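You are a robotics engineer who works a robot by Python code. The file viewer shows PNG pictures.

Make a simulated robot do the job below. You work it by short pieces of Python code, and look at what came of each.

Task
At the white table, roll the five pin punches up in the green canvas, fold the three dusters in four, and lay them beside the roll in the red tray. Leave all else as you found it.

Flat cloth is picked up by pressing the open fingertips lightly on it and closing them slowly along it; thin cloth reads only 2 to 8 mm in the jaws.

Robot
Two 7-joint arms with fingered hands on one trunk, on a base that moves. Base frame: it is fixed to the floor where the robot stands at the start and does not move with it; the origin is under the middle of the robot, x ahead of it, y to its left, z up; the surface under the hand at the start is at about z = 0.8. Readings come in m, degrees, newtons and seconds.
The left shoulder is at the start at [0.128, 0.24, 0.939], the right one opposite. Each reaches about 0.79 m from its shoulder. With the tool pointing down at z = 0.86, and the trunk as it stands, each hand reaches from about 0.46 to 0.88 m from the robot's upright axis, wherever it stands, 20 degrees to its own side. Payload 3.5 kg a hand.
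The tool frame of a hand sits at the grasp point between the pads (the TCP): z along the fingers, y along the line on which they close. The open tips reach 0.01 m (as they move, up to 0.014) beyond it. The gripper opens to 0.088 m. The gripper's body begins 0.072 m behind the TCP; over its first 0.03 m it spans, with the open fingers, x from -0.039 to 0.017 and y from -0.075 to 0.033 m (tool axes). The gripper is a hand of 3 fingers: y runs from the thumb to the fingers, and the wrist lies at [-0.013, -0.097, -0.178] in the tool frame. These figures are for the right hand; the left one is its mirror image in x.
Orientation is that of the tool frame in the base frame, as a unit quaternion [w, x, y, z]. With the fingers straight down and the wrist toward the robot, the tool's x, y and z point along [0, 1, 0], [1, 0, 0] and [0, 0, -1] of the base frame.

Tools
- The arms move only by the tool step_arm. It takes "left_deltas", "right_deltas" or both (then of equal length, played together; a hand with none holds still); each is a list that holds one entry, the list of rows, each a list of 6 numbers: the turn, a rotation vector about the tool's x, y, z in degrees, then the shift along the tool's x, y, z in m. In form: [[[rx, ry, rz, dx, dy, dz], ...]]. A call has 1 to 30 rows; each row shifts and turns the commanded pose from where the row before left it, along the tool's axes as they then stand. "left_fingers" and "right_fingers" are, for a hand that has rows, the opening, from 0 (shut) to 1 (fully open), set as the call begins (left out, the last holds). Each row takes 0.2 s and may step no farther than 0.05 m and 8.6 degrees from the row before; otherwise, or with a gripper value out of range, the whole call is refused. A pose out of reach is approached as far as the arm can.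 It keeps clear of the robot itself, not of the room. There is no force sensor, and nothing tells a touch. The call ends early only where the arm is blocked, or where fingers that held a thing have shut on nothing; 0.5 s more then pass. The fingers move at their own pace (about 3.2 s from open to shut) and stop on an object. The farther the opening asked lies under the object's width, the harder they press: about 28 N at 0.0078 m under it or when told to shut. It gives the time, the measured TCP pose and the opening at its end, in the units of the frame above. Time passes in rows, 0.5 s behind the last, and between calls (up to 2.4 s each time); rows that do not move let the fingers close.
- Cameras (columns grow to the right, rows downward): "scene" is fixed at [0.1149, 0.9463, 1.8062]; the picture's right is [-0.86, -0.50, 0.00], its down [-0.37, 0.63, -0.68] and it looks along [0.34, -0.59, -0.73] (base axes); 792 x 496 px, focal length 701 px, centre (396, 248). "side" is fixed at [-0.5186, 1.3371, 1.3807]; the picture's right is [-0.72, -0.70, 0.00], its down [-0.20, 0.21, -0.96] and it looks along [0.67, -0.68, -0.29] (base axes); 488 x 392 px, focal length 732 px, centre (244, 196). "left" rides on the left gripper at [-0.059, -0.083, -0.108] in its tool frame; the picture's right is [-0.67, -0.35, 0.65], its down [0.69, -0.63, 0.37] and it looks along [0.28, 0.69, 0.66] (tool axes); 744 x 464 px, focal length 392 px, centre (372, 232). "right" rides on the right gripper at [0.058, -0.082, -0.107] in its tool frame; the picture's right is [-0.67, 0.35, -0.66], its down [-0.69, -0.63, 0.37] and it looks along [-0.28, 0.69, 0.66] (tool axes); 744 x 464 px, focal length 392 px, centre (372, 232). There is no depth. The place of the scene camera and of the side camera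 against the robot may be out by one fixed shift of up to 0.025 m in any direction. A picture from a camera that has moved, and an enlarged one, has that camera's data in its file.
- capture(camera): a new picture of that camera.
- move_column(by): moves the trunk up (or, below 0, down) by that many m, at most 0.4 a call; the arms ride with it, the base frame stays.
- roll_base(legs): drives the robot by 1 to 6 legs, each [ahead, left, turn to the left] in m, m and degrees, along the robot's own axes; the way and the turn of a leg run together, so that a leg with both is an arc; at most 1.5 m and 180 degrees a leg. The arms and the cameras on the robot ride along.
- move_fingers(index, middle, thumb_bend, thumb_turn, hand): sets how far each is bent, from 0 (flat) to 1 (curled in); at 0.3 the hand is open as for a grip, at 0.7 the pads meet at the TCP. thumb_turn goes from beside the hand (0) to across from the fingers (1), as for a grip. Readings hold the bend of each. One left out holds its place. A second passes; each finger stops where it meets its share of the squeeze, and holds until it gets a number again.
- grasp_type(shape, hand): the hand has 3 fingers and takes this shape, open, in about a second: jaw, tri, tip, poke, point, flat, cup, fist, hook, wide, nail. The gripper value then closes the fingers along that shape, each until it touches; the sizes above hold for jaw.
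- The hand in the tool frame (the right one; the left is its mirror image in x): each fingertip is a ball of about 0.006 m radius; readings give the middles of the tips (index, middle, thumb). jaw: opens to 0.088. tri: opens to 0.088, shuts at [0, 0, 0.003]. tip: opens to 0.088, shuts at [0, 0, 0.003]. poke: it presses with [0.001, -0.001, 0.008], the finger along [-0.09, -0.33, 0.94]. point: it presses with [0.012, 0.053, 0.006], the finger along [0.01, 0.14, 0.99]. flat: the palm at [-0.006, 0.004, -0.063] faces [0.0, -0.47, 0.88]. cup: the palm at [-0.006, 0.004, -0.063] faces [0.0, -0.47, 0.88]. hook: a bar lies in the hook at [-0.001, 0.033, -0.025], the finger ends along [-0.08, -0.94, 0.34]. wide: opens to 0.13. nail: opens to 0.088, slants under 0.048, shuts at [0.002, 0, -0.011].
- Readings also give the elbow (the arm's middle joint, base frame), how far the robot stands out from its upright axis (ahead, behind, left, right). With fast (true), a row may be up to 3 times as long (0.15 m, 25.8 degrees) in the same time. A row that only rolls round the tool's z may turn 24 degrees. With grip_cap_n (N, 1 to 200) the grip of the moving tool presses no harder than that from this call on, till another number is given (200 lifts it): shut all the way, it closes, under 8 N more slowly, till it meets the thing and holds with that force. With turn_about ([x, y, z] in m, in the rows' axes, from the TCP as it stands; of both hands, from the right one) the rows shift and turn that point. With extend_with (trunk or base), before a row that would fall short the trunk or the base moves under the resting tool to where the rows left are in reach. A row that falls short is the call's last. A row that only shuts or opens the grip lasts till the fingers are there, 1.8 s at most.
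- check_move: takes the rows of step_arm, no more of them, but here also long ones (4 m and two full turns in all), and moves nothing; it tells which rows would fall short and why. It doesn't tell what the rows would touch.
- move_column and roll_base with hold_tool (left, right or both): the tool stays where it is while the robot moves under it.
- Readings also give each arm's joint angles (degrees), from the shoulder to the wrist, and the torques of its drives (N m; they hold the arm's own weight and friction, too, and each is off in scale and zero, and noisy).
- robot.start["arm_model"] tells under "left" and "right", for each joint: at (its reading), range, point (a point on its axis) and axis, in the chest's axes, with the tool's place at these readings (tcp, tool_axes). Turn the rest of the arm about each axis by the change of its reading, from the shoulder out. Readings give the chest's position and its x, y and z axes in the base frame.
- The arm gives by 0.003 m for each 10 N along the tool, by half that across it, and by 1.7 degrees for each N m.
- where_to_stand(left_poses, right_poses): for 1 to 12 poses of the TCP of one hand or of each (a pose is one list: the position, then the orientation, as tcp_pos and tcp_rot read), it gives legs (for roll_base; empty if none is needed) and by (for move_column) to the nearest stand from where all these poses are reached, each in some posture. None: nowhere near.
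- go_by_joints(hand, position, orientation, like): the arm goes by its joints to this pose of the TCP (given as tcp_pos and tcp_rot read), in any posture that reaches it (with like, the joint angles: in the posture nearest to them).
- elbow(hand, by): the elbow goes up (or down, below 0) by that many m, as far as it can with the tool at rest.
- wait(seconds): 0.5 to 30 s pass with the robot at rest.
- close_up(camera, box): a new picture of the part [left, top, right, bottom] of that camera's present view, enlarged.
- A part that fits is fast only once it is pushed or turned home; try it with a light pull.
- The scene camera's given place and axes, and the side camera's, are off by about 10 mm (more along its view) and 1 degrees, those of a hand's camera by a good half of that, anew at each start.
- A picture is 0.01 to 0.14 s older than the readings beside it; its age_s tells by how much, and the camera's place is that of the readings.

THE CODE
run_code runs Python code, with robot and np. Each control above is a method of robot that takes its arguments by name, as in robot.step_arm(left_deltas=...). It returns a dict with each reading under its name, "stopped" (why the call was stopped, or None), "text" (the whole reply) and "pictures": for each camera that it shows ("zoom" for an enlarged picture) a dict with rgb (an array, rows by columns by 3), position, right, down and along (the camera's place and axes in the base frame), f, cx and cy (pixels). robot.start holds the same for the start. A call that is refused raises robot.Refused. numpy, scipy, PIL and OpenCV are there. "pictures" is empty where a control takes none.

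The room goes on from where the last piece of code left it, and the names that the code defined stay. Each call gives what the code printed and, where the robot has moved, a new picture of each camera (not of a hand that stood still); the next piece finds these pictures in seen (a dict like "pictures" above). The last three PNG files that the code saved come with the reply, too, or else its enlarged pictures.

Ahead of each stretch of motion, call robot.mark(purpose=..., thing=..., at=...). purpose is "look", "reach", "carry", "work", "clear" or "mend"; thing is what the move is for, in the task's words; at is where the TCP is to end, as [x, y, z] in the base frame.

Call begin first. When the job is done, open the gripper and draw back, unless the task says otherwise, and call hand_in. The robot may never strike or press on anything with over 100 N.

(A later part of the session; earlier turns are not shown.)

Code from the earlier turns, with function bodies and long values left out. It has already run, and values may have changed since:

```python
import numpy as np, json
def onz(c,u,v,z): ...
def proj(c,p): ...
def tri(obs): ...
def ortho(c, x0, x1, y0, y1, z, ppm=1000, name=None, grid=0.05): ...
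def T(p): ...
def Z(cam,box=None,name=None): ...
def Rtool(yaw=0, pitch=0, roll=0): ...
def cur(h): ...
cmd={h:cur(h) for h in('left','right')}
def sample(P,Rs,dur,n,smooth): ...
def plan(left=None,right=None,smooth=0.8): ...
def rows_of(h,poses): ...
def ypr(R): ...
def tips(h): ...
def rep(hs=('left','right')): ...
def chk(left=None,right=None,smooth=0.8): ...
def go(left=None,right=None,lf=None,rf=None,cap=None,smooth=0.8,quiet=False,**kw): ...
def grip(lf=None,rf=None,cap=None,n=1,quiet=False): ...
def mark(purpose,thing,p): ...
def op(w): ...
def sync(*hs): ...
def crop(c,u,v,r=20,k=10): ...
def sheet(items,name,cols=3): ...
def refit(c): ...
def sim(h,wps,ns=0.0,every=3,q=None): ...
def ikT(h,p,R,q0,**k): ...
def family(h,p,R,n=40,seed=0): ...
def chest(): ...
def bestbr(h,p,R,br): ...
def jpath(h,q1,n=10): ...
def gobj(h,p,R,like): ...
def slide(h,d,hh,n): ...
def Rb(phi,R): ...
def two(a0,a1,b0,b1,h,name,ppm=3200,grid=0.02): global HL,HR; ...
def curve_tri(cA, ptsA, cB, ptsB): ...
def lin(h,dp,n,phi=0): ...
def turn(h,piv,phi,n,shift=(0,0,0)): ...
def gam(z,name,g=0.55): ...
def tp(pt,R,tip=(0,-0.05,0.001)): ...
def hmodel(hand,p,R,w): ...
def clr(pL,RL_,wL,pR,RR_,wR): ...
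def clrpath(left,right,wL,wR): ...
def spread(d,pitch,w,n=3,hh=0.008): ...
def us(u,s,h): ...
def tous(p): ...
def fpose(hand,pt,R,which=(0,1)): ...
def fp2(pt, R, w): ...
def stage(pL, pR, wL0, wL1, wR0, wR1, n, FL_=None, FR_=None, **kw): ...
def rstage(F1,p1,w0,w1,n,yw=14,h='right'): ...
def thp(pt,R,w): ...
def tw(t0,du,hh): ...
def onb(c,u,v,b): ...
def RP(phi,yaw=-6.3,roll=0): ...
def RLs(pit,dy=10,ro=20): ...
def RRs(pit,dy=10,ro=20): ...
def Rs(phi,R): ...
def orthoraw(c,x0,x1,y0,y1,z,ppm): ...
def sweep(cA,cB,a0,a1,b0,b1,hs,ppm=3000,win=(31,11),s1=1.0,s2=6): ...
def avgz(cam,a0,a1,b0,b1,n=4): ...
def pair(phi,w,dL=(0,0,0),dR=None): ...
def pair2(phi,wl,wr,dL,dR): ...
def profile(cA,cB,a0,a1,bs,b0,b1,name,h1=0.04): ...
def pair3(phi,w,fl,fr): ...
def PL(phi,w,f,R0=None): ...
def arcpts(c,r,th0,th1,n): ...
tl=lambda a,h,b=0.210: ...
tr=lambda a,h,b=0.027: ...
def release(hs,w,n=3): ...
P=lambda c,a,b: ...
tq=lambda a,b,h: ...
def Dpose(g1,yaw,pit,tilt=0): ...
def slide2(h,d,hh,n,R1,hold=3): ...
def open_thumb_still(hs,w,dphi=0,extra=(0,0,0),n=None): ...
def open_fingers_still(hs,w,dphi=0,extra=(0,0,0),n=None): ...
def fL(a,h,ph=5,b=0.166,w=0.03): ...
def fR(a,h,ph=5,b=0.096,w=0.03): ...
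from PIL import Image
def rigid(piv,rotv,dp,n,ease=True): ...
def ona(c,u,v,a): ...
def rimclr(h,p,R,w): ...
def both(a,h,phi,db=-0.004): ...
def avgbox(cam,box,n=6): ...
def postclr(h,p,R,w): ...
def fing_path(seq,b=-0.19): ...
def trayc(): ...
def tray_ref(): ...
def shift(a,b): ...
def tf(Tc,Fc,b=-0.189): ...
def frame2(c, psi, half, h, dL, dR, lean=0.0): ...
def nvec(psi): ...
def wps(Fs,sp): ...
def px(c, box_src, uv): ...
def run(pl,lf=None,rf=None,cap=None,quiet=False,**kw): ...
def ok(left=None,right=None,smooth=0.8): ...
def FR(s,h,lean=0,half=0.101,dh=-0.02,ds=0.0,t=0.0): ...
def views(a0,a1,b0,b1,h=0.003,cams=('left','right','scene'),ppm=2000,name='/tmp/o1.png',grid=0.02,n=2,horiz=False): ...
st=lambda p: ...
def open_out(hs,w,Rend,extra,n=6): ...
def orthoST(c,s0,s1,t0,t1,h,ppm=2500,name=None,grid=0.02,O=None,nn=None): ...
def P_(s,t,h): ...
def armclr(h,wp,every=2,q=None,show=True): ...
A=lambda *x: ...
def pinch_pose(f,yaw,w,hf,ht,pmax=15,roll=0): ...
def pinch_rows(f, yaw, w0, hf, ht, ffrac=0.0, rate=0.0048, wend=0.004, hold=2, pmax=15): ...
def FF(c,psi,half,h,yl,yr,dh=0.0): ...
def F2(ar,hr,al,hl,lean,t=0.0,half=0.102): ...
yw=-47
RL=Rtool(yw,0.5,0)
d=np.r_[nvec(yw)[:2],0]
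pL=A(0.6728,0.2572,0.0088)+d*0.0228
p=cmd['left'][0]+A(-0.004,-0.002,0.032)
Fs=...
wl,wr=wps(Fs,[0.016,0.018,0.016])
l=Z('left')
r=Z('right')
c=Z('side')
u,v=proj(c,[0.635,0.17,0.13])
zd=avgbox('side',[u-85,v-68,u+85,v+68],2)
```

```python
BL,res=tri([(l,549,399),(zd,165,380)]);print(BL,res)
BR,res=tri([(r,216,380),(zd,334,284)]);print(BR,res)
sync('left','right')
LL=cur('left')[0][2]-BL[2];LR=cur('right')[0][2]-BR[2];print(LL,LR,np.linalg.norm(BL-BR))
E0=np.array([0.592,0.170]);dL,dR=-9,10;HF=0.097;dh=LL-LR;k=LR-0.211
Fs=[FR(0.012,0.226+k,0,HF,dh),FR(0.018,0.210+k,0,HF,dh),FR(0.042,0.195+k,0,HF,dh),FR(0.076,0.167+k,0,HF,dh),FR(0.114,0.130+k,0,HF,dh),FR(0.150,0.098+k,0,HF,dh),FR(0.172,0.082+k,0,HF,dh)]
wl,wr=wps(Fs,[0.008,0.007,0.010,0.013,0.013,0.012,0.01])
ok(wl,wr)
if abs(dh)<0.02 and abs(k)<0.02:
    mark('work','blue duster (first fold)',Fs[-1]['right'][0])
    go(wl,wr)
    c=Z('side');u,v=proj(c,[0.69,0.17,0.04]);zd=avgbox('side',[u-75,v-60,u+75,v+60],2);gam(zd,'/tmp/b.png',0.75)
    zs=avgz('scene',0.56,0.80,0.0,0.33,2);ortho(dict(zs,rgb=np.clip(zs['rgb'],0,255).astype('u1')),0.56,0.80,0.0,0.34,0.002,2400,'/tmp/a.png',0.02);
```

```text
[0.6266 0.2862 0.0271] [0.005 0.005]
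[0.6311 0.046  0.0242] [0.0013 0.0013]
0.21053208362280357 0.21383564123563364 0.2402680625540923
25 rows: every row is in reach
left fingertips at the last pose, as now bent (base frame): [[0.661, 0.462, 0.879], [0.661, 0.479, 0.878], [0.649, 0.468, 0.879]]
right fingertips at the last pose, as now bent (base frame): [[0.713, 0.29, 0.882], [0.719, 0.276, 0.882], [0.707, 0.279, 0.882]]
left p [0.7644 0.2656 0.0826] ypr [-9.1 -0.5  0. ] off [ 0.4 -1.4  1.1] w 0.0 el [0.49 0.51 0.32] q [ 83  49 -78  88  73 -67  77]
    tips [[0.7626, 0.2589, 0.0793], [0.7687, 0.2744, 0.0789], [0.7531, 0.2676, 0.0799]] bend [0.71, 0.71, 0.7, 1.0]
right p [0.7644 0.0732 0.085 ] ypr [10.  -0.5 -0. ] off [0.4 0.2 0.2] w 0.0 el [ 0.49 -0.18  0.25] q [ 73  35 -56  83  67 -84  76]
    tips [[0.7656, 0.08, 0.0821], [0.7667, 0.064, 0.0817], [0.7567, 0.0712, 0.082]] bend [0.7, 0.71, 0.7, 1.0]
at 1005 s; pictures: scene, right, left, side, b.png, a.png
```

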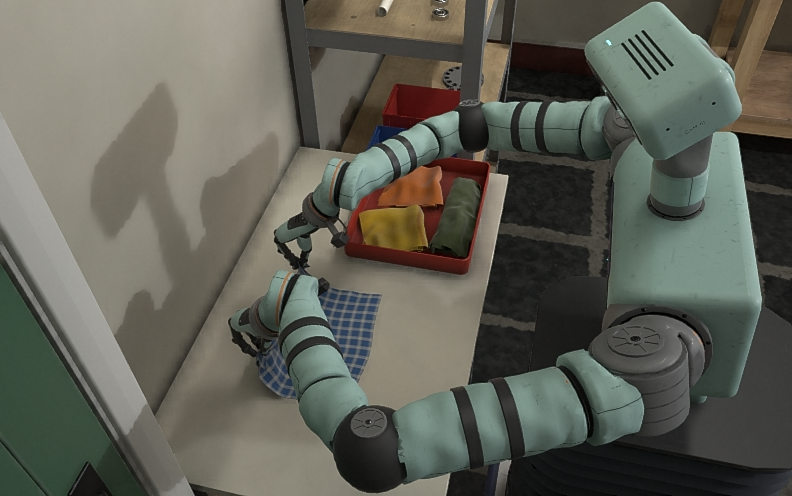

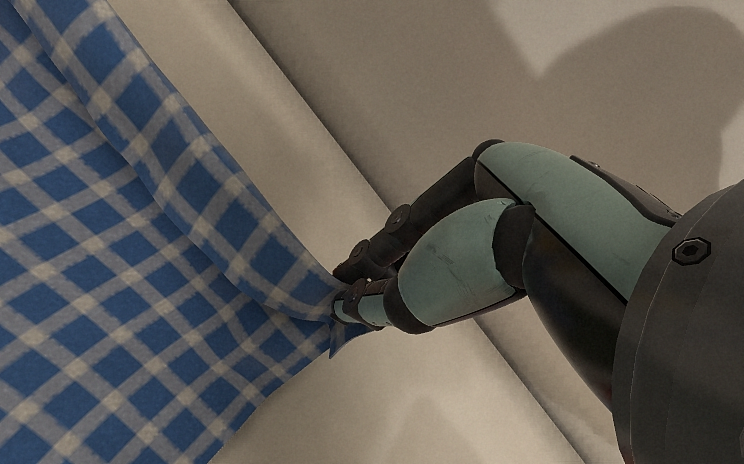

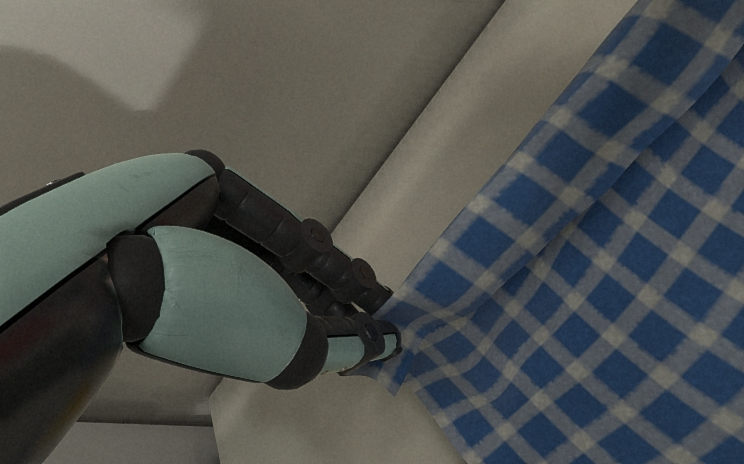

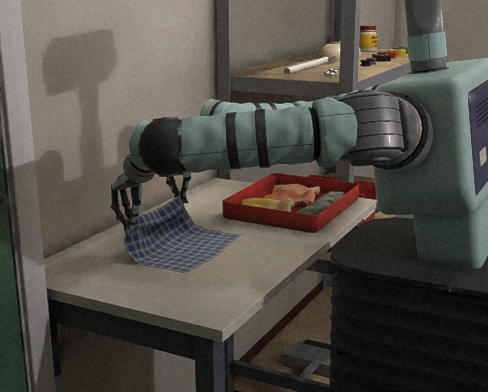

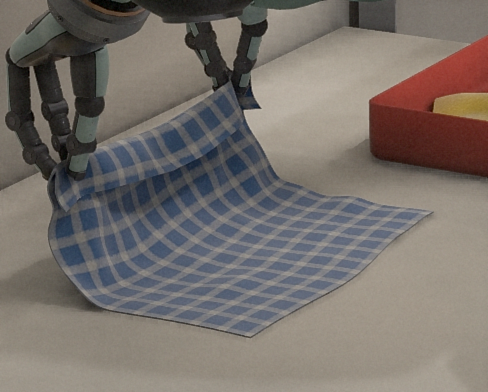

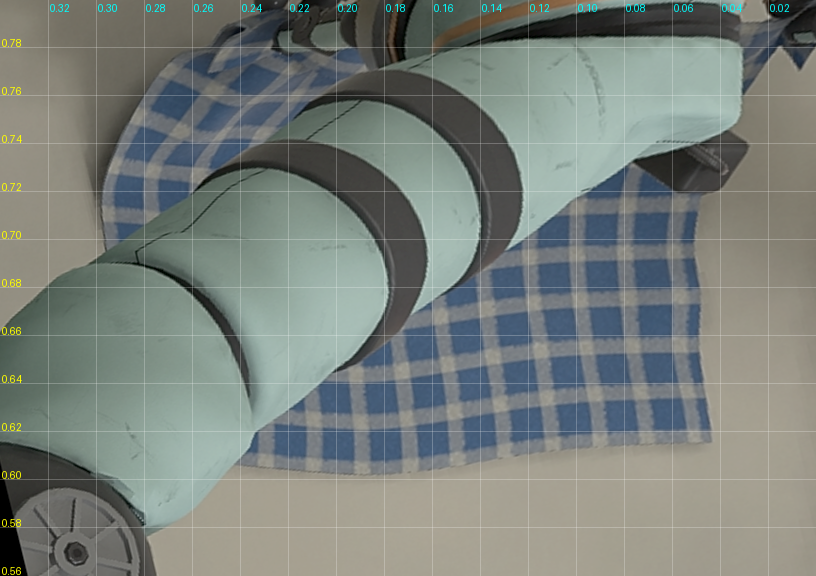

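```python
print('BL',onz(zd,251,337,0.002),'BR',onz(zd,433,212,0.002))
Fs=[F2(0.730,0.090,0.727,0.087,4,0,0.097),F2(0.692,0.086,0.688,0.083,10,0,0.097),F2(0.662,0.066,0.657,0.064,16,0,0.097),F2(0.645,0.042,0.639,0.042,20,0,0.097)]
wl,wr=wps(Fs,[0.012,0.013,0.012,0.009])
ok(wl,wr);print(clrpath(wl,wr,0,0))
mark('work','blue duster (first fold)',Fs[-1]['right'][0])
go(wl,wr)
l=Z('left');r=Z('right');zs=avgz('scene',0.57,0.78,0.02,0.33,2)
ims=[np.array(ortho(dict(c,rgb=np.clip(c['rgb'],0,255).astype('u1')),0.57,0.76,0.01,0.33,0.004,2700,None,0.02)) for c in (zs,l,r)]
Image.fromarray(np.vstack(ims)).save('/tmp/a.png')
c=Z('side');u,v=proj(c,[0.66,0.19,0.02]);zd=avgbox('side',[u-62,v-50,u+62,v+50],2);gam(zd,'/tmp/b.png',0.7)
```

```text
BL [0.6084 0.2929 0.002 ] BR [0.6149 0.0464 0.002 ]
15 rows: every row is in reach
left fingertips at the last pose, as now bent (base frame): [[0.54, 0.427, 0.84], [0.54, 0.443, 0.837], [0.529, 0.433, 0.843]]
right fingertips at the last pose, as now bent (base frame): [[0.598, 0.257, 0.839], [0.604, 0.243, 0.838], [0.593, 0.246, 0.842]]
(np.float64(0.062), 12, 12)
left p [0.6399 0.2659 0.0421] ypr [ -9.4 -20.1  -3.3] off [ 0.9 -1.1  0.1] w 0.0 el [0.47 0.53 0.32] q [ 82  54 -82 103  90 -76  85]
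    tips [[0.6371, 0.2592, 0.0396], [0.6426, 0.2748, 0.0372], [0.6283, 0.2679, 0.0434]] bend [0.71, 0.71, 0.7, 1.0]
right p [0.6456 0.0734 0.0416] ypr [ 10.5 -20.    3.4] off [ 0.6  0.4 -0.4] w 0.0 el [ 0.48 -0.21  0.23] q [ 68  38 -59  96  87 -99  89]
    tips [[0.6458, 0.0802, 0.0384], [0.6466, 0.0642, 0.0377], [0.6373, 0.0714, 0.0414]] bend [0.7, 0.71, 0.7, 1.0]
at 1009 s; pictures: scene, right, left, side, a.png, b.png
```

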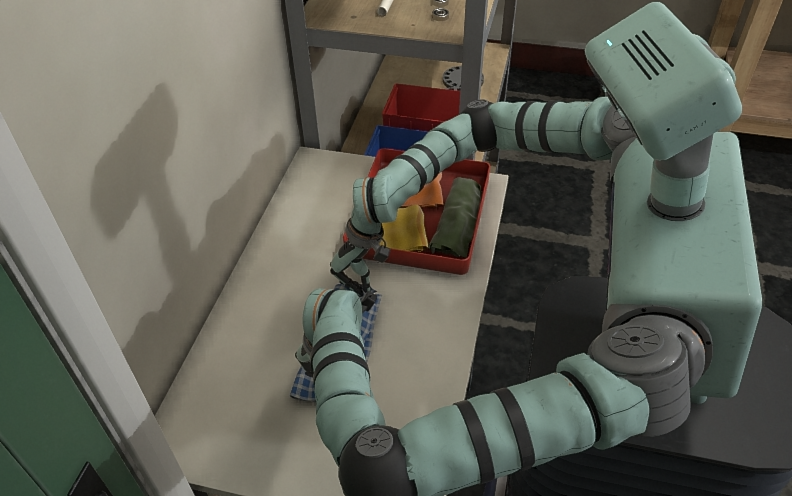

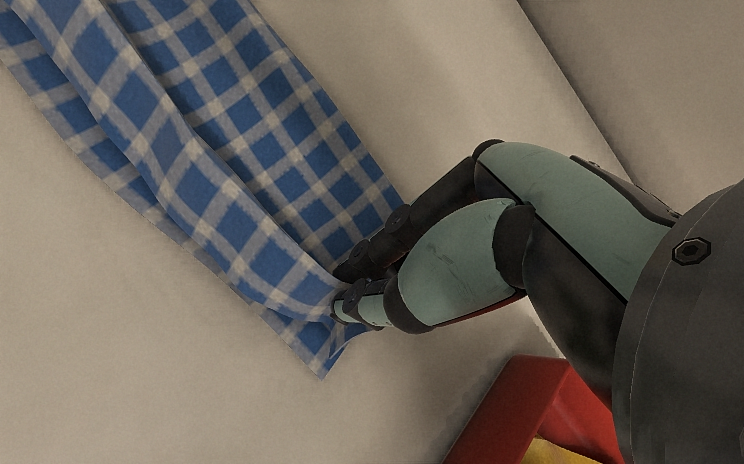

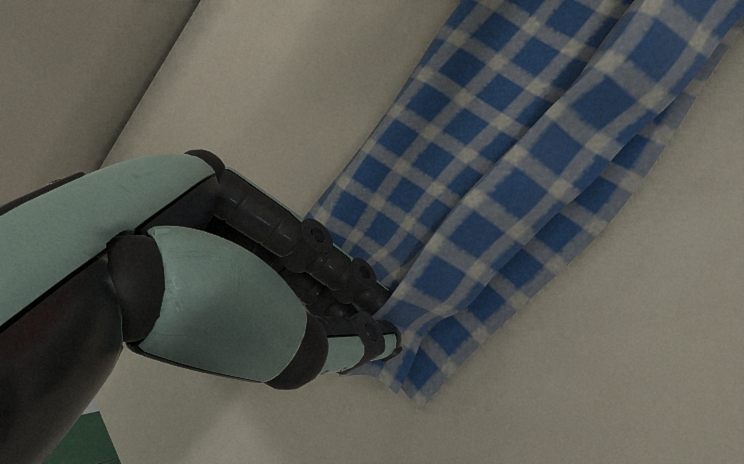

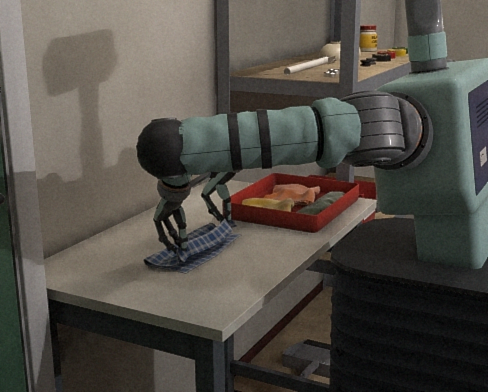

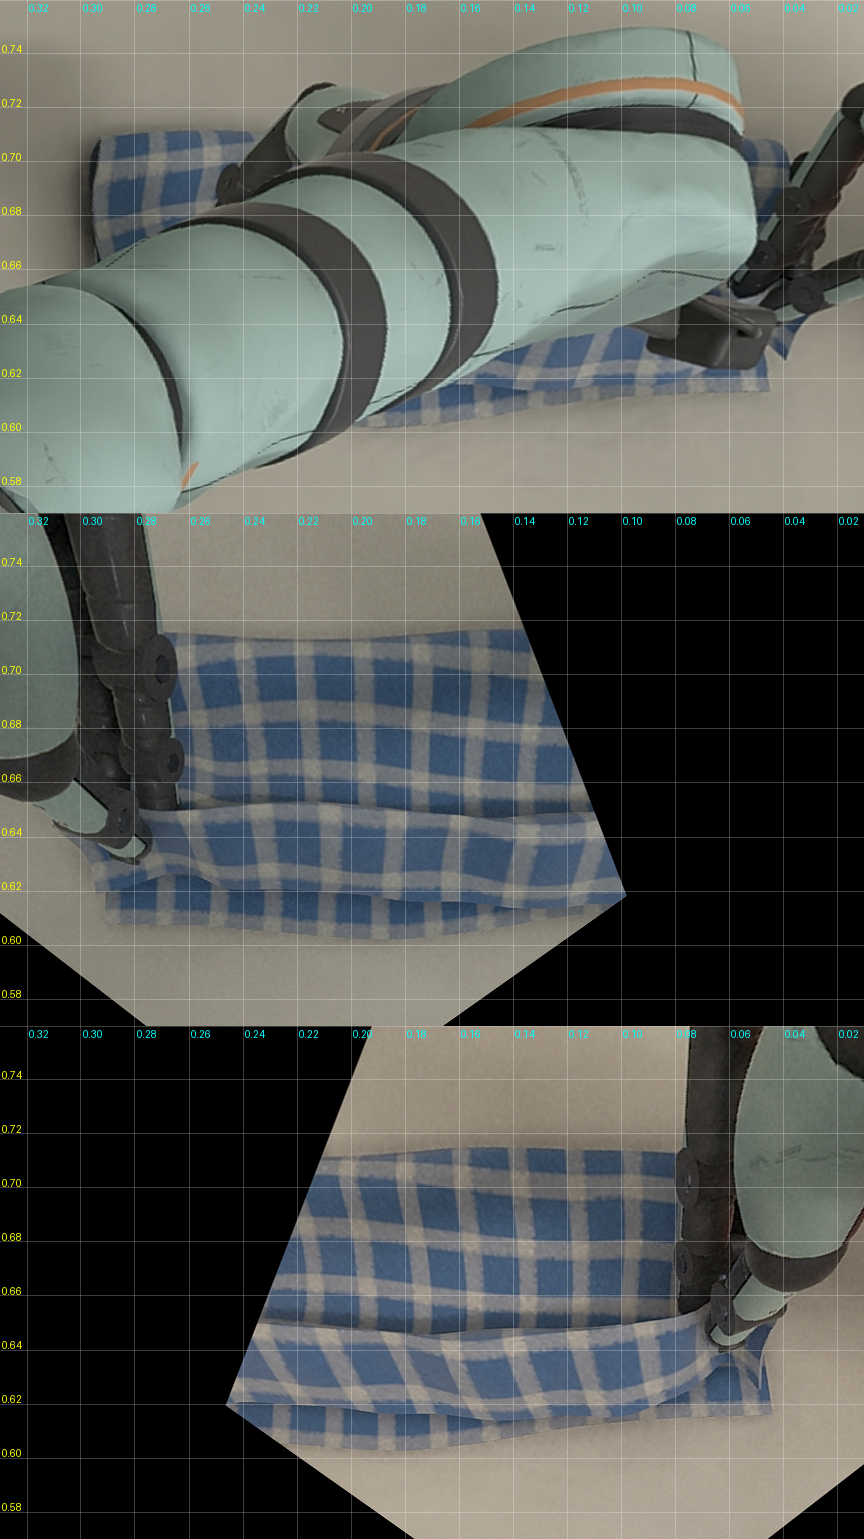

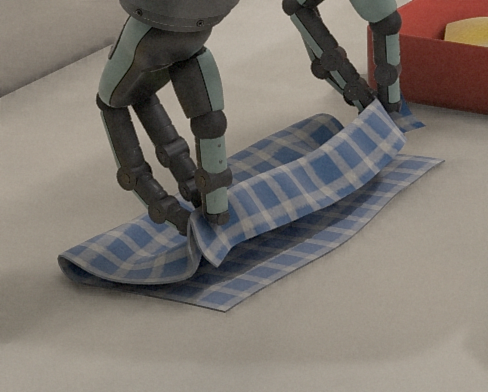

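```python
Fs=[F2(0.650,0.028,0.644,0.028,19,0,0.097),F2(0.650,0.0155,0.644,0.0155,14,0,0.097)]
wl,wr=wps(Fs,[0.005,0.004])
mark('work','blue duster (first fold)',Fs[-1]['right'][0])
go(wl,wr)
l=Z('left');r=Z('right');zs=avgz('scene',0.57,0.78,0.02,0.33,2)
ims=[np.array(ortho(dict(c,rgb=np.clip(c['rgb'],0,255).astype('u1')),0.57,0.76,0.01,0.33,0.004,2700,None,0.02)) for c in (zs,l,r)]
Image.fromarray(np.vstack(ims)).save('/tmp/a.png')
c=Z('side');u,v=proj(c,[0.66,0.19,0.02]);zd=avgbox('side',[u-62,v-50,u+62,v+50],2);gam(zd,'/tmp/b.png',0.7)
```

```text
left p [0.6448 0.2659 0.0158] ypr [ -9.4 -14.5  -2.4] off [ 0.8 -1.1  0.3] w 0.0 el [0.47 0.54 0.3 ] q [ 78  53 -83 104  78 -72  88]
    tips [[0.6432, 0.2596, 0.0133], [0.6486, 0.2743, 0.0112], [0.6331, 0.2679, 0.016]] bend [0.71, 0.71, 0.7, 1.0]
right p [0.651  0.0732 0.0156] ypr [ 10.2 -14.4   2.3] off [1.  0.2 0.1] w 0.0 el [ 0.47 -0.21  0.21] q [ 64  38 -60  98  76 -94  88]
    tips [[0.6514, 0.08, 0.0124], [0.6531, 0.0648, 0.0117], [0.6428, 0.0712, 0.0145]] bend [0.7, 0.71, 0.7, 1.0]
at 1011 s; pictures: scene, right, left, side, a.png, b.png
```

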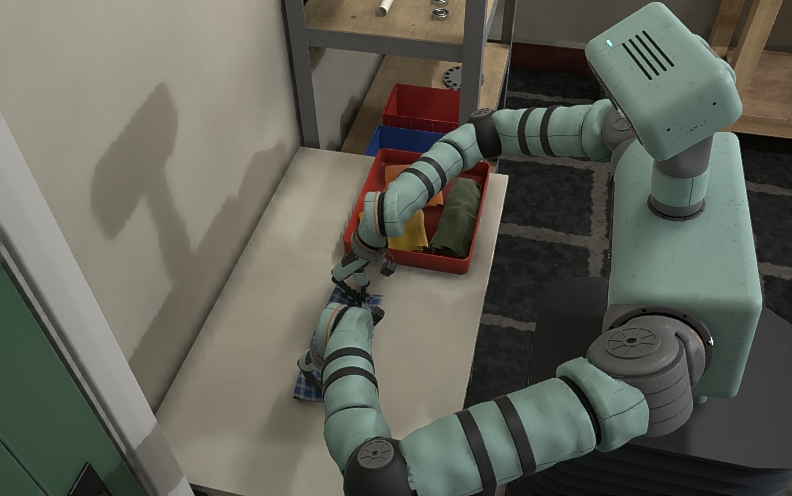

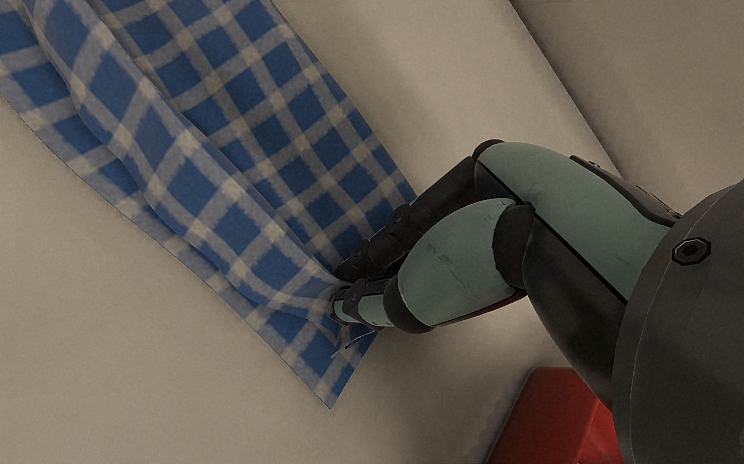

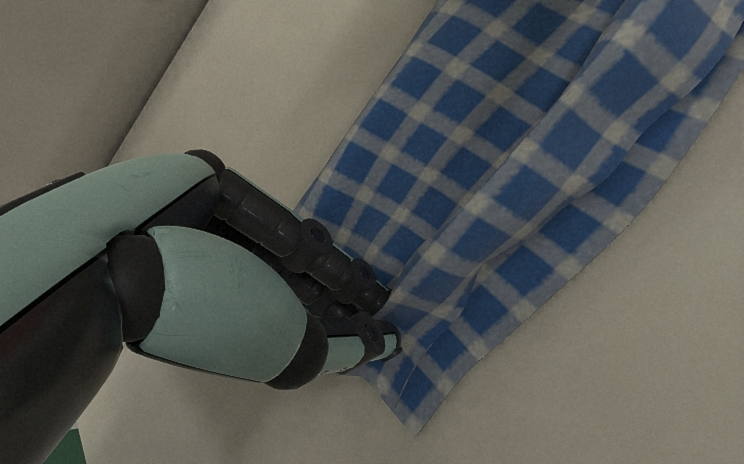

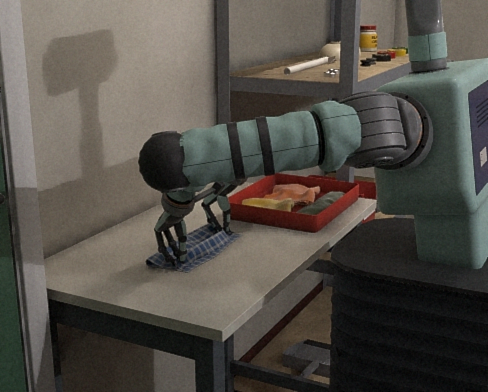

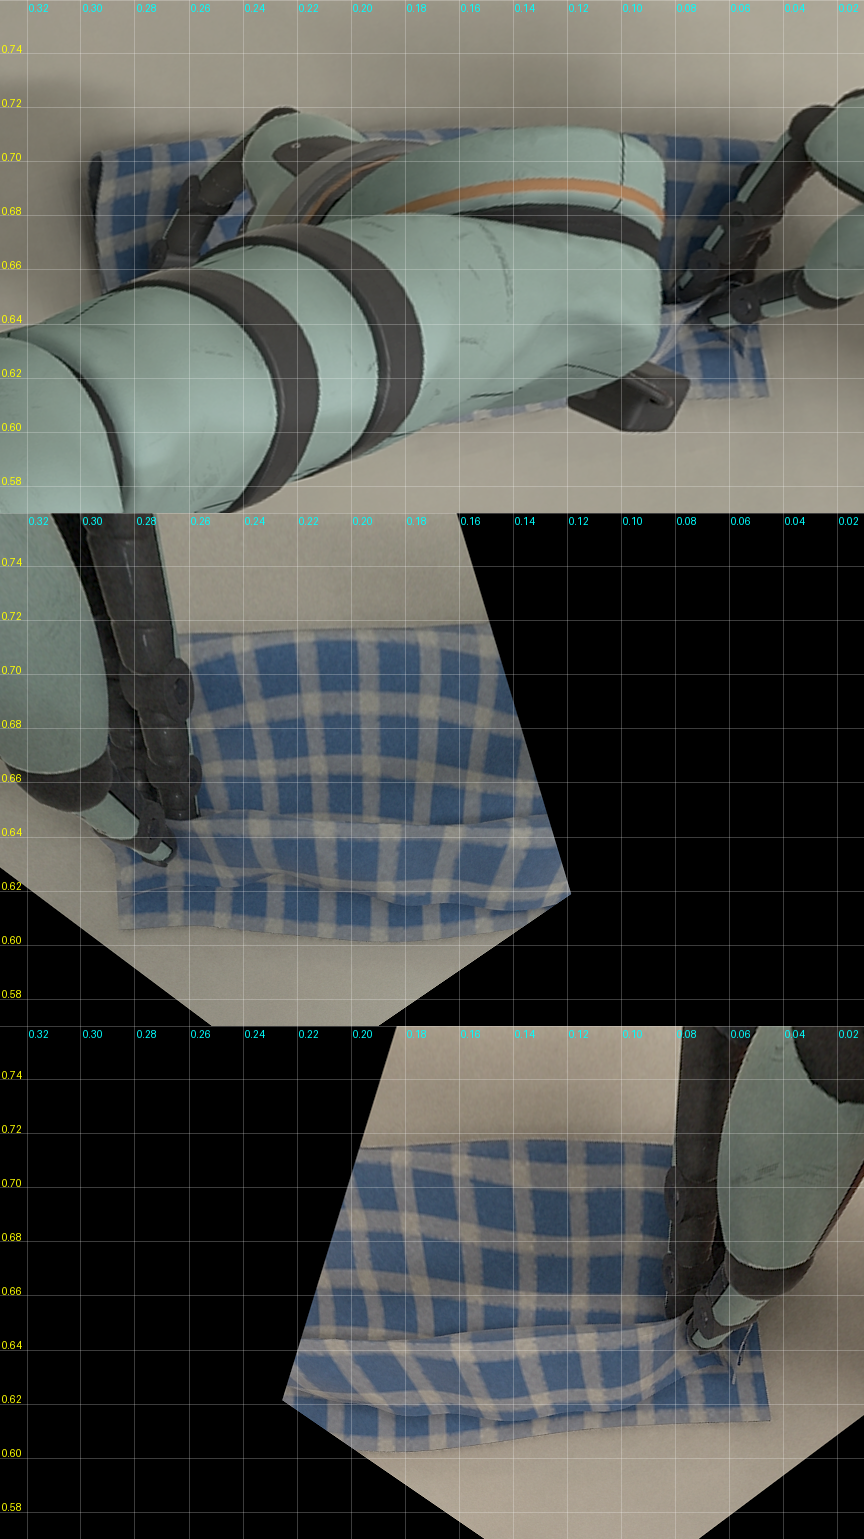

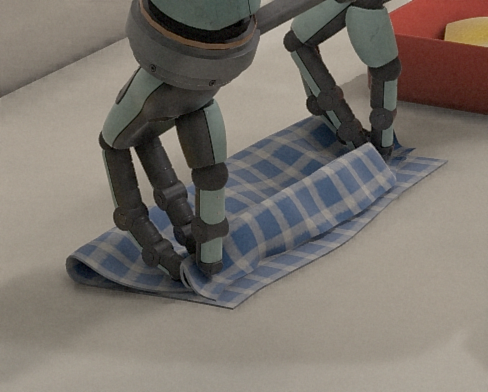

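```python
F0=FR(0,0,3)
mark('clear','blue duster',cmd['right'][0]+A(-0.02,0,0.003))
open_out(['left','right'],0.038,{h:F0[h][1] for h in F0},(0.002,0,0.0),7)
pl_,Rl_=cmd['left'];pr_,Rr_=cmd['right']
wl=[(pl_+A(0,0,0.028),Rl_,0.012),(A(0.63,0.325,0.075),Rtool(-15,0,0),0.02),(A(0.63,0.38,0.09),Rtool(-22,0,0),0.02)]
wr=[(pr_+A(0,0,0.028),Rtool(14,0,0),0.012),(A(0.645,0.12,0.075),Rtool(52,0,0),0.02),(A(0.663,0.168,0.055),Rtool(90,0,0),0.015)]
ok(wl,wr);print(clrpath(wl,wr,0.038,0.078))
mark('reach','blue duster (middle of the strip)',wr[-1][0])
go(wl,wr,rf=op(0.078))
l=Z('left');r=Z('right');zs=avgz('scene',0.57,0.78,0.02,0.33,2)
ims=[np.array(ortho(dict(c,rgb=np.clip(c['rgb'],0,255).astype('u1')),0.57,0.76,0.01,0.33,0.004,2700,None,0.02)) for c in (zs,l,r)]
Image.fromarray(np.vstack(ims)).save('/tmp/a.png')
c=Z('side');u,v=proj(c,[0.66,0.19,0.02]);zd=avgbox('side',[u-62,v-50,u+62,v+50],2);gam(zd,'/tmp/b.png',0.7)
```

```text
left p [0.6248 0.269  0.0162] ypr [-9.2 -3.4 -0.8] off [ 1.2 -1.5 -0.3] w 0.0384 el [0.45 0.56 0.29] q [ 73  57 -82 116  59 -76 102]
    tips [[0.6485, 0.2602, 0.0105], [0.6507, 0.2737, 0.012], [0.5993, 0.2726, 0.0158]] bend [0.53, 0.53, 0.51, 1.0]
right p [0.63   0.07   0.0165] ypr [ 9.9 -3.5  0.2] off [ 0.3  0.8 -0. ] w 0.0357 el [ 0.45 -0.23  0.2 ] q [ 60  41 -62 110  61 -95  97]
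    tips [[0.6528, 0.0791, 0.0119], [0.656, 0.0658, 0.0101], [0.6038, 0.065, 0.0147]] bend [0.53, 0.52, 0.53, 1.0]
15 rows: every row is in reach
left fingertips at the last pose, as now bent (base frame): [[0.524, 0.533, 0.886], [0.526, 0.547, 0.887], [0.474, 0.543, 0.887]]
right fingertips at the last pose, as now bent (base frame): [[0.579, 0.37, 0.852], [0.593, 0.374, 0.851], [0.598, 0.322, 0.852]]
(np.float64(0.07), 12, 12)
left p [0.6309 0.3797 0.0892] ypr [-21.7   0.4  -0.1] off [ 0.9 -0.3 -0.8] w 0.0384 el [0.37 0.64 0.36] q [ 75  83 -80 122  68 -50  65]
    tips [[0.6523, 0.3659, 0.0851], [0.6574, 0.3786, 0.0868], [0.6069, 0.3888, 0.0871]] bend [0.53, 0.53, 0.51, 1.0]
right p [0.6643 0.1692 0.0549] ypr [89.9 -0.  -0.3] off [ 1.3  1.2 -0.1] w 0.079 el [ 0.5  -0.16  0.23] q [ 72  29 -58  77 108 -73 -17]
    tips [[0.6597, 0.2138, 0.0505], [0.6745, 0.2142, 0.052], [0.6638, 0.1241, 0.0524]] bend [0.34, 0.34, 0.33, 0.98]
at 1017 s; pictures: scene, right, left, side, a.png, b.png
```

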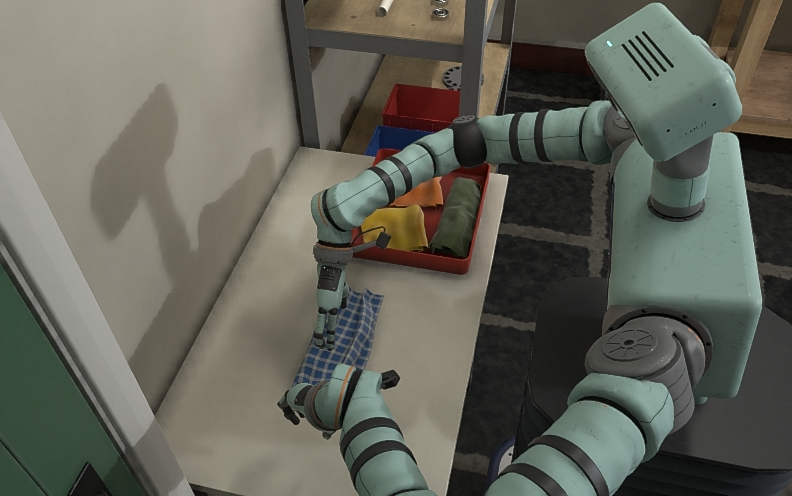

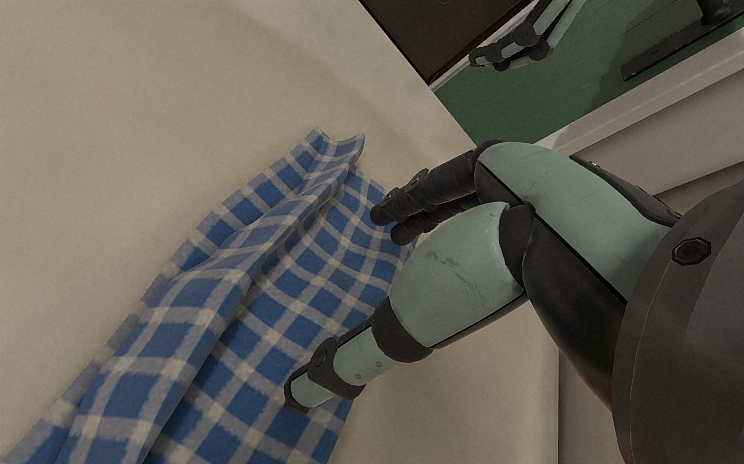

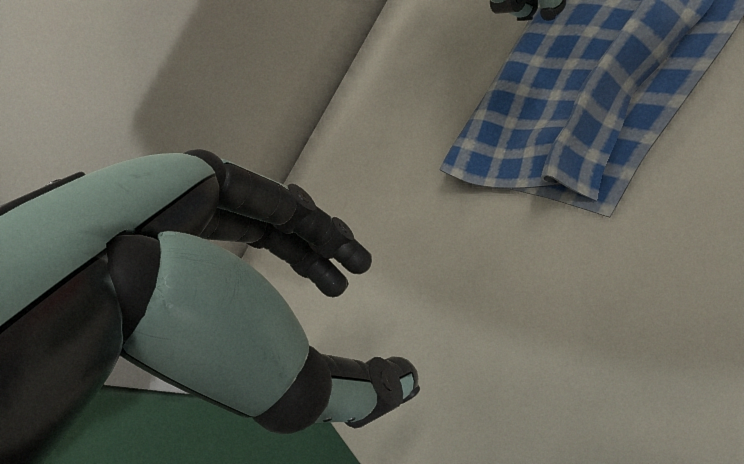

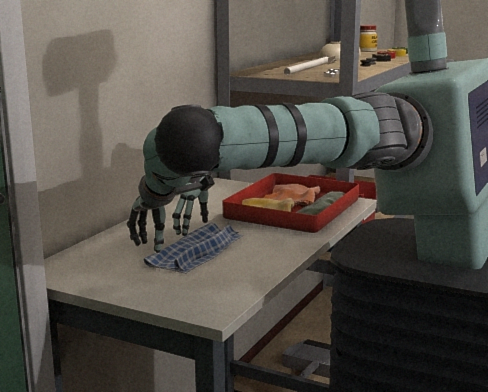

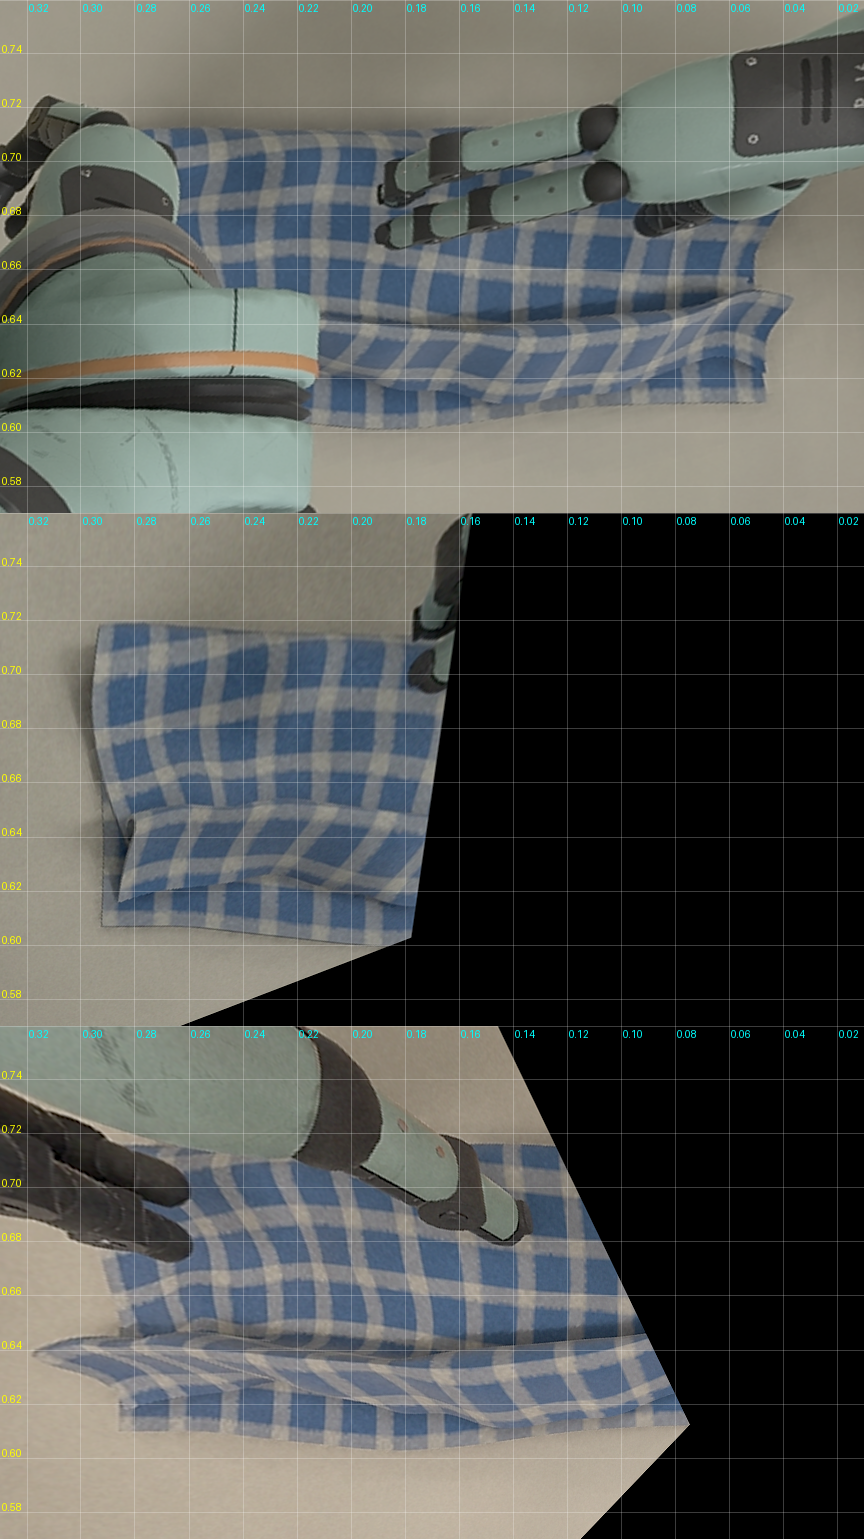

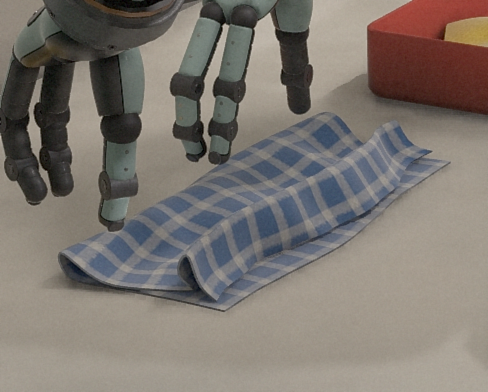

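```python
sync('left','right')
RL=Rtool(-13,0.3,0);RR=Rtool(13,0.3,0)
tL=A(0.6245,0.252,0.0066);tR=A(0.621,0.088,0.0066)
pL=np.array(thp(tL,RL,0.031));pR=np.array(thp(tR,RR,0.031));print(pL,pR,clr(pL,RL,0.05,pR,RR,0.05))
wl=[(A(0.638,0.31,0.07),Rtool(-17,0,0),0.018),(pL+A(0,0.003,0.03),RL,0.014),(pL+A(0,0,0.008),RL,0.007),(pL,RL,0.004)]
wr=[(A(0.655,0.125,0.062),Rtool(50,0,0),0.018),(pR+A(0,0,0.03),RR,0.014),(pR+A(0,0,0.008),RR,0.007),(pR,RR,0.004)]
ok(wl,wr);print(clrpath(wl,wr,0.038,0.05))
mark('work','blue duster (smooth the hem)',pR)
go(wl,wr,lf=op(0.031),rf=op(0.031))
pl={}
for h in('left','right'):
    p,R=cmd[h];y=R[:,1]*[1,1,0]
    pl[h]=[(p-y*0.0115*min(1,(i+1)/4.5),R) for i in range(6)]
try: run(pl,lf=op(0.054),rf=op(0.054))
except RuntimeError as e: print(e)
l=Z('left');r=Z('right')
ims=[np.array(ortho(c,0.57,0.76,0.01,0.33,0.004,2700,None,0.02)) for c in (l,r)]
Image.fromarray(np.vstack(ims)).save('/tmp/a.png')
c=Z('side');u,v=proj(c,[0.66,0.19,0.02]);zd=avgbox('side',[u-62,v-50,u+62,v+50],2);gam(zd,'/tmp/b.png',0.7)
```

```text
[0.6456 0.2471 0.0099] [0.6421 0.0929 0.0099] (np.float64(0.034), 12, 12)
18 rows: every row is in reach
left fingertips at the last pose, as now bent (base frame): [[0.576, 0.413, 0.806], [0.575, 0.427, 0.807], [0.524, 0.415, 0.808]]
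right fingertips at the last pose, as now bent (base frame): [[0.628, 0.294, 0.806], [0.635, 0.281, 0.807], [0.552, 0.246, 0.807]]
(np.float64(0.034), 12, 12)
left p [0.645  0.2465 0.0109] ypr [-13.1   0.2   0.1] off [-0.6 -0.6  1. ] w 0.0319 el [0.46 0.54 0.28] q [ 74  53 -83 112  54 -73  99]
    tips [[0.6646, 0.2372, 0.0081], [0.6676, 0.2507, 0.008], [0.624, 0.2514, 0.0091]] bend [0.56, 0.56, 0.55, 1.0]
right p [0.642  0.0926 0.0104] ypr [13.3  0.3  0.3] off [-0.1 -0.3  0.5] w 0.0319 el [ 0.46 -0.22  0.2 ] q [ 61  38 -65 107  54 -89  95]
    tips [[0.6613, 0.1024, 0.007], [0.6656, 0.0887, 0.0067], [0.6205, 0.0876, 0.0085]] bend [0.56, 0.56, 0.55, 1.0]
left p [0.6333 0.2493 0.0108] ypr [-13.1   0.2   0.1] off [-1.1 -0.4  0.9] w 0.054 el [0.46 0.54 0.28] q [ 73  54 -83 115  53 -74 101]
    tips [[0.6631, 0.2373, 0.0078], [0.6686, 0.2508, 0.0079], [0.6006, 0.2571, 0.0086]] bend [0.47, 0.45, 0.45, 0.99]
right p [0.6306 0.0897 0.0104] ypr [13.3  0.4  0.2] off [-0.3 -0.6  0.5] w 0.054 el [ 0.45 -0.22  0.2 ] q [ 60  39 -65 110  54 -91  96]
    tips [[0.6604, 0.1012, 0.008], [0.6658, 0.0886, 0.0066], [0.597, 0.0814, 0.0084]] bend [0.46, 0.45, 0.46, 0.99]
at 1022 s; pictures: scene, right, left, side, a.png, b.png
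```

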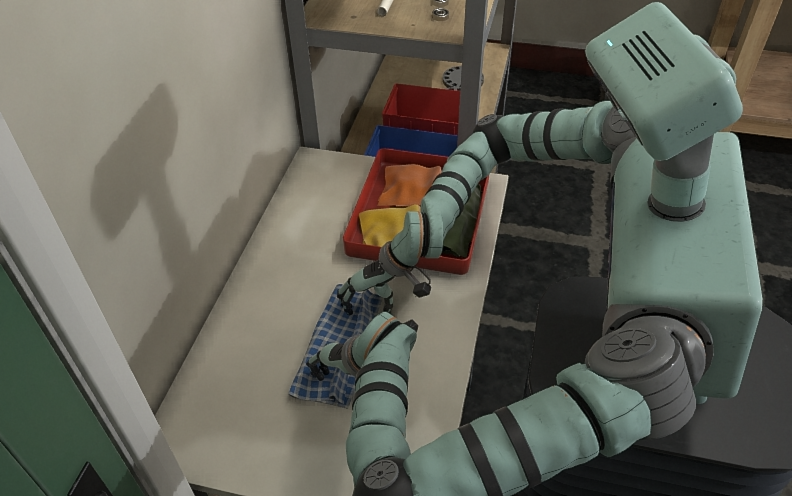

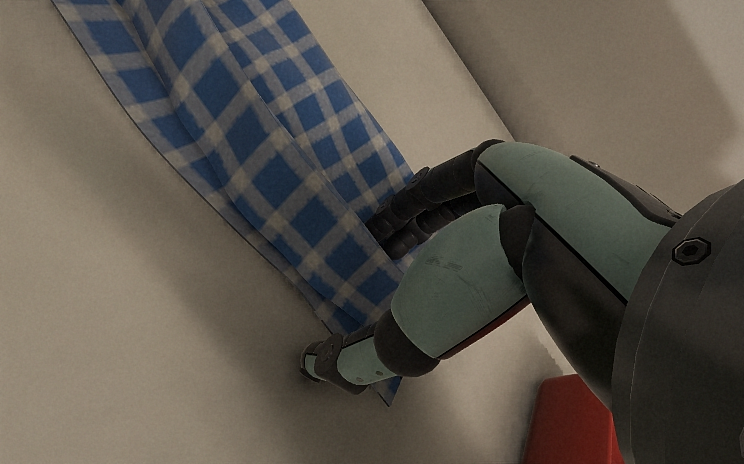

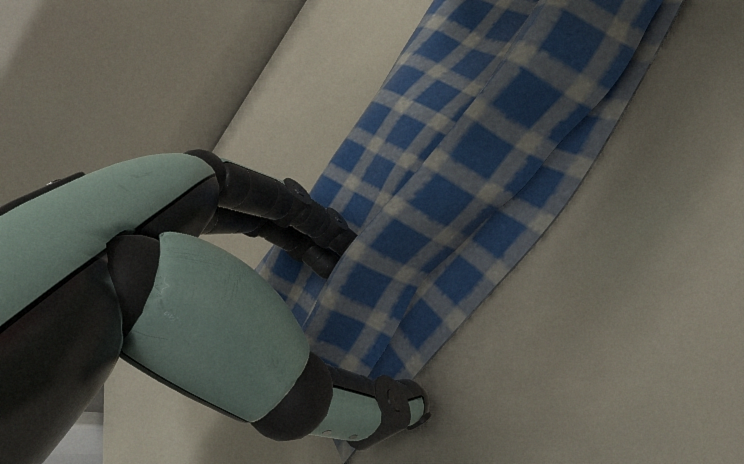

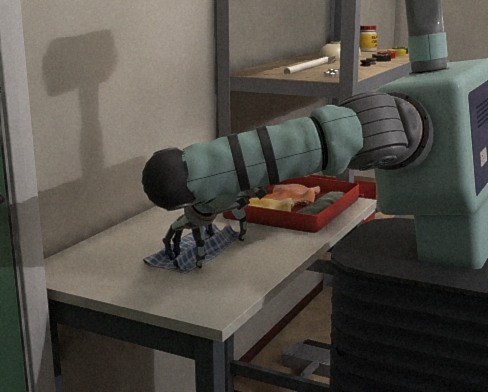

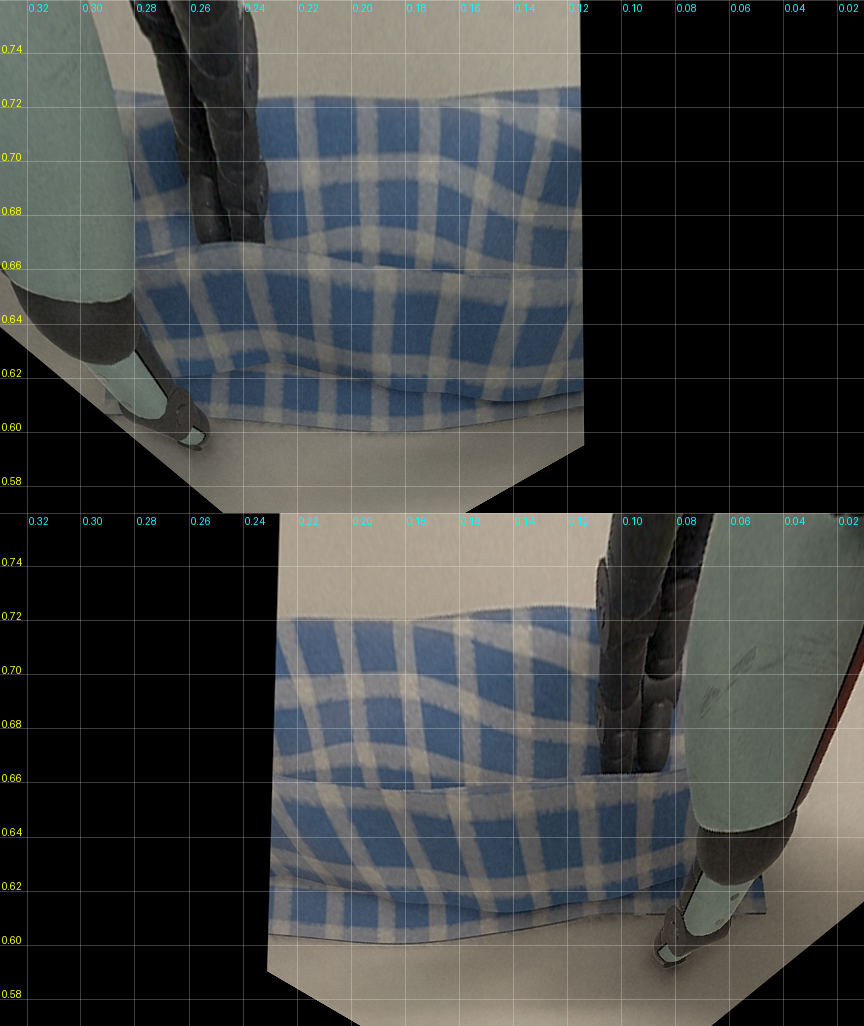

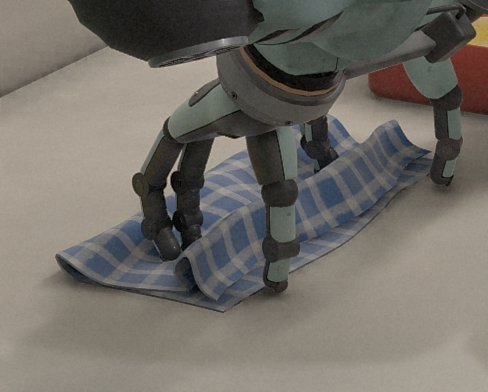

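```python
sync('left','right')
RL=Rtool(-10,0.6,0);RR=Rtool(10,0.6,0)
tL=A(0.637,0.258,0.0066);tR=A(0.640,0.079,0.0066)
pL=np.array(thp(tL,RL,0.026));pR=np.array(thp(tR,RR,0.026));print(pL,pR,clr(pL,RL,0.05,pR,RR,0.05))
wl=[(cmd['left'][0]+A(0.006,0,0.022),RL,0.007),(pL+A(0,0,0.024),RL,0.005),(pL,RL,0.005)]
wr=[(cmd['right'][0]+A(0.006,0,0.022),RR,0.007),(pR+A(0,0,0.024),RR,0.005),(pR,RR,0.005)]
ok(wl,wr)
mark('mend','blue duster (smooth the hem)',pR)
P=plan(wl,wr)
run({h:P[h][:3] for h in P},quiet=True)
run({h:P[h][3:] for h in P},lf=op(0.026),rf=op(0.026))
pl={}
for h in('left','right'):
    p,R=cmd[h];y=R[:,1]*[1,1,0]
    pl[h]=[(p-y*0.013*min(1,(i+1)/5),R) for i in range(6)]
try: run(pl,lf=op(0.052),rf=op(0.052))
except RuntimeError as e: print(e)
l=Z('left');r=Z('right')
ims=[np.array(ortho(c,0.57,0.76,0.01,0.33,0.004,2700,None,0.02)) for c in (l,r)]
Image.fromarray(np.vstack(ims)).save('/tmp/a.png')
c=Z('side');u,v=proj(c,[0.66,0.19,0.02]);zd=avgbox('side',[u-62,v-50,u+62,v+50],2);gam(zd,'/tmp/b.png',0.7)
```

```text
[0.6559 0.2547 0.01  ] [0.6589 0.0823 0.01  ] (np.float64(0.043), 12, 12)
15 rows: every row is in reach
left fingertips at the last pose, as now bent (base frame): [[0.591, 0.426, 0.807], [0.592, 0.44, 0.807], [0.525, 0.424, 0.807]]
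right fingertips at the last pose, as now bent (base frame): [[0.637, 0.281, 0.807], [0.644, 0.27, 0.806], [0.579, 0.248, 0.807]]
left p [0.6559 0.2545 0.0111] ypr [-10.4   0.5  -0.2] off [ 0.1 -0.2  1.1] w 0.027 el [0.46 0.54 0.28] q [ 73  53 -82 110  54 -73 100]
    tips [[0.6741, 0.2457, 0.0074], [0.6755, 0.2601, 0.0083], [0.637, 0.2577, 0.0089]] bend [0.58, 0.58, 0.57, 1.0]
right p [0.658  0.082  0.0115] ypr [10.   0.3  0. ] off [-0.9 -0.3  1.5] w 0.0266 el [ 0.46 -0.22  0.2 ] q [ 62  38 -64 104  55 -90  95]
    tips [[0.6758, 0.0901, 0.0085], [0.6783, 0.0765, 0.0082], [0.6396, 0.0783, 0.0094]] bend [0.58, 0.59, 0.58, 1.0]
left p [0.6423 0.2565 0.0114] ypr [-10.4   0.2  -0.2] off [-0.8 -0.4  1.4] w 0.0399 el [0.46 0.55 0.28] q [ 72  54 -82 113  54 -74 102]
    tips [[0.6645, 0.2476, 0.0094], [0.6685, 0.2608, 0.0086], [0.614, 0.2624, 0.0081]] bend [0.54, 0.53, 0.51, 1.0]
right p [0.6451 0.0804 0.0105] ypr [ 9.6  0.1 -0.1] off [-1.   0.4  0.5] w 0.0391 el [ 0.46 -0.22  0.2 ] q [ 61  39 -65 107  55 -92  98]
    tips [[0.6669, 0.0888, 0.0071], [0.6695, 0.0756, 0.0077], [0.6176, 0.076, 0.0075]] bend [0.55, 0.54, 0.52, 1.0]
at 1028 s; pictures: scene, right, left, side, a.png, b.png
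```

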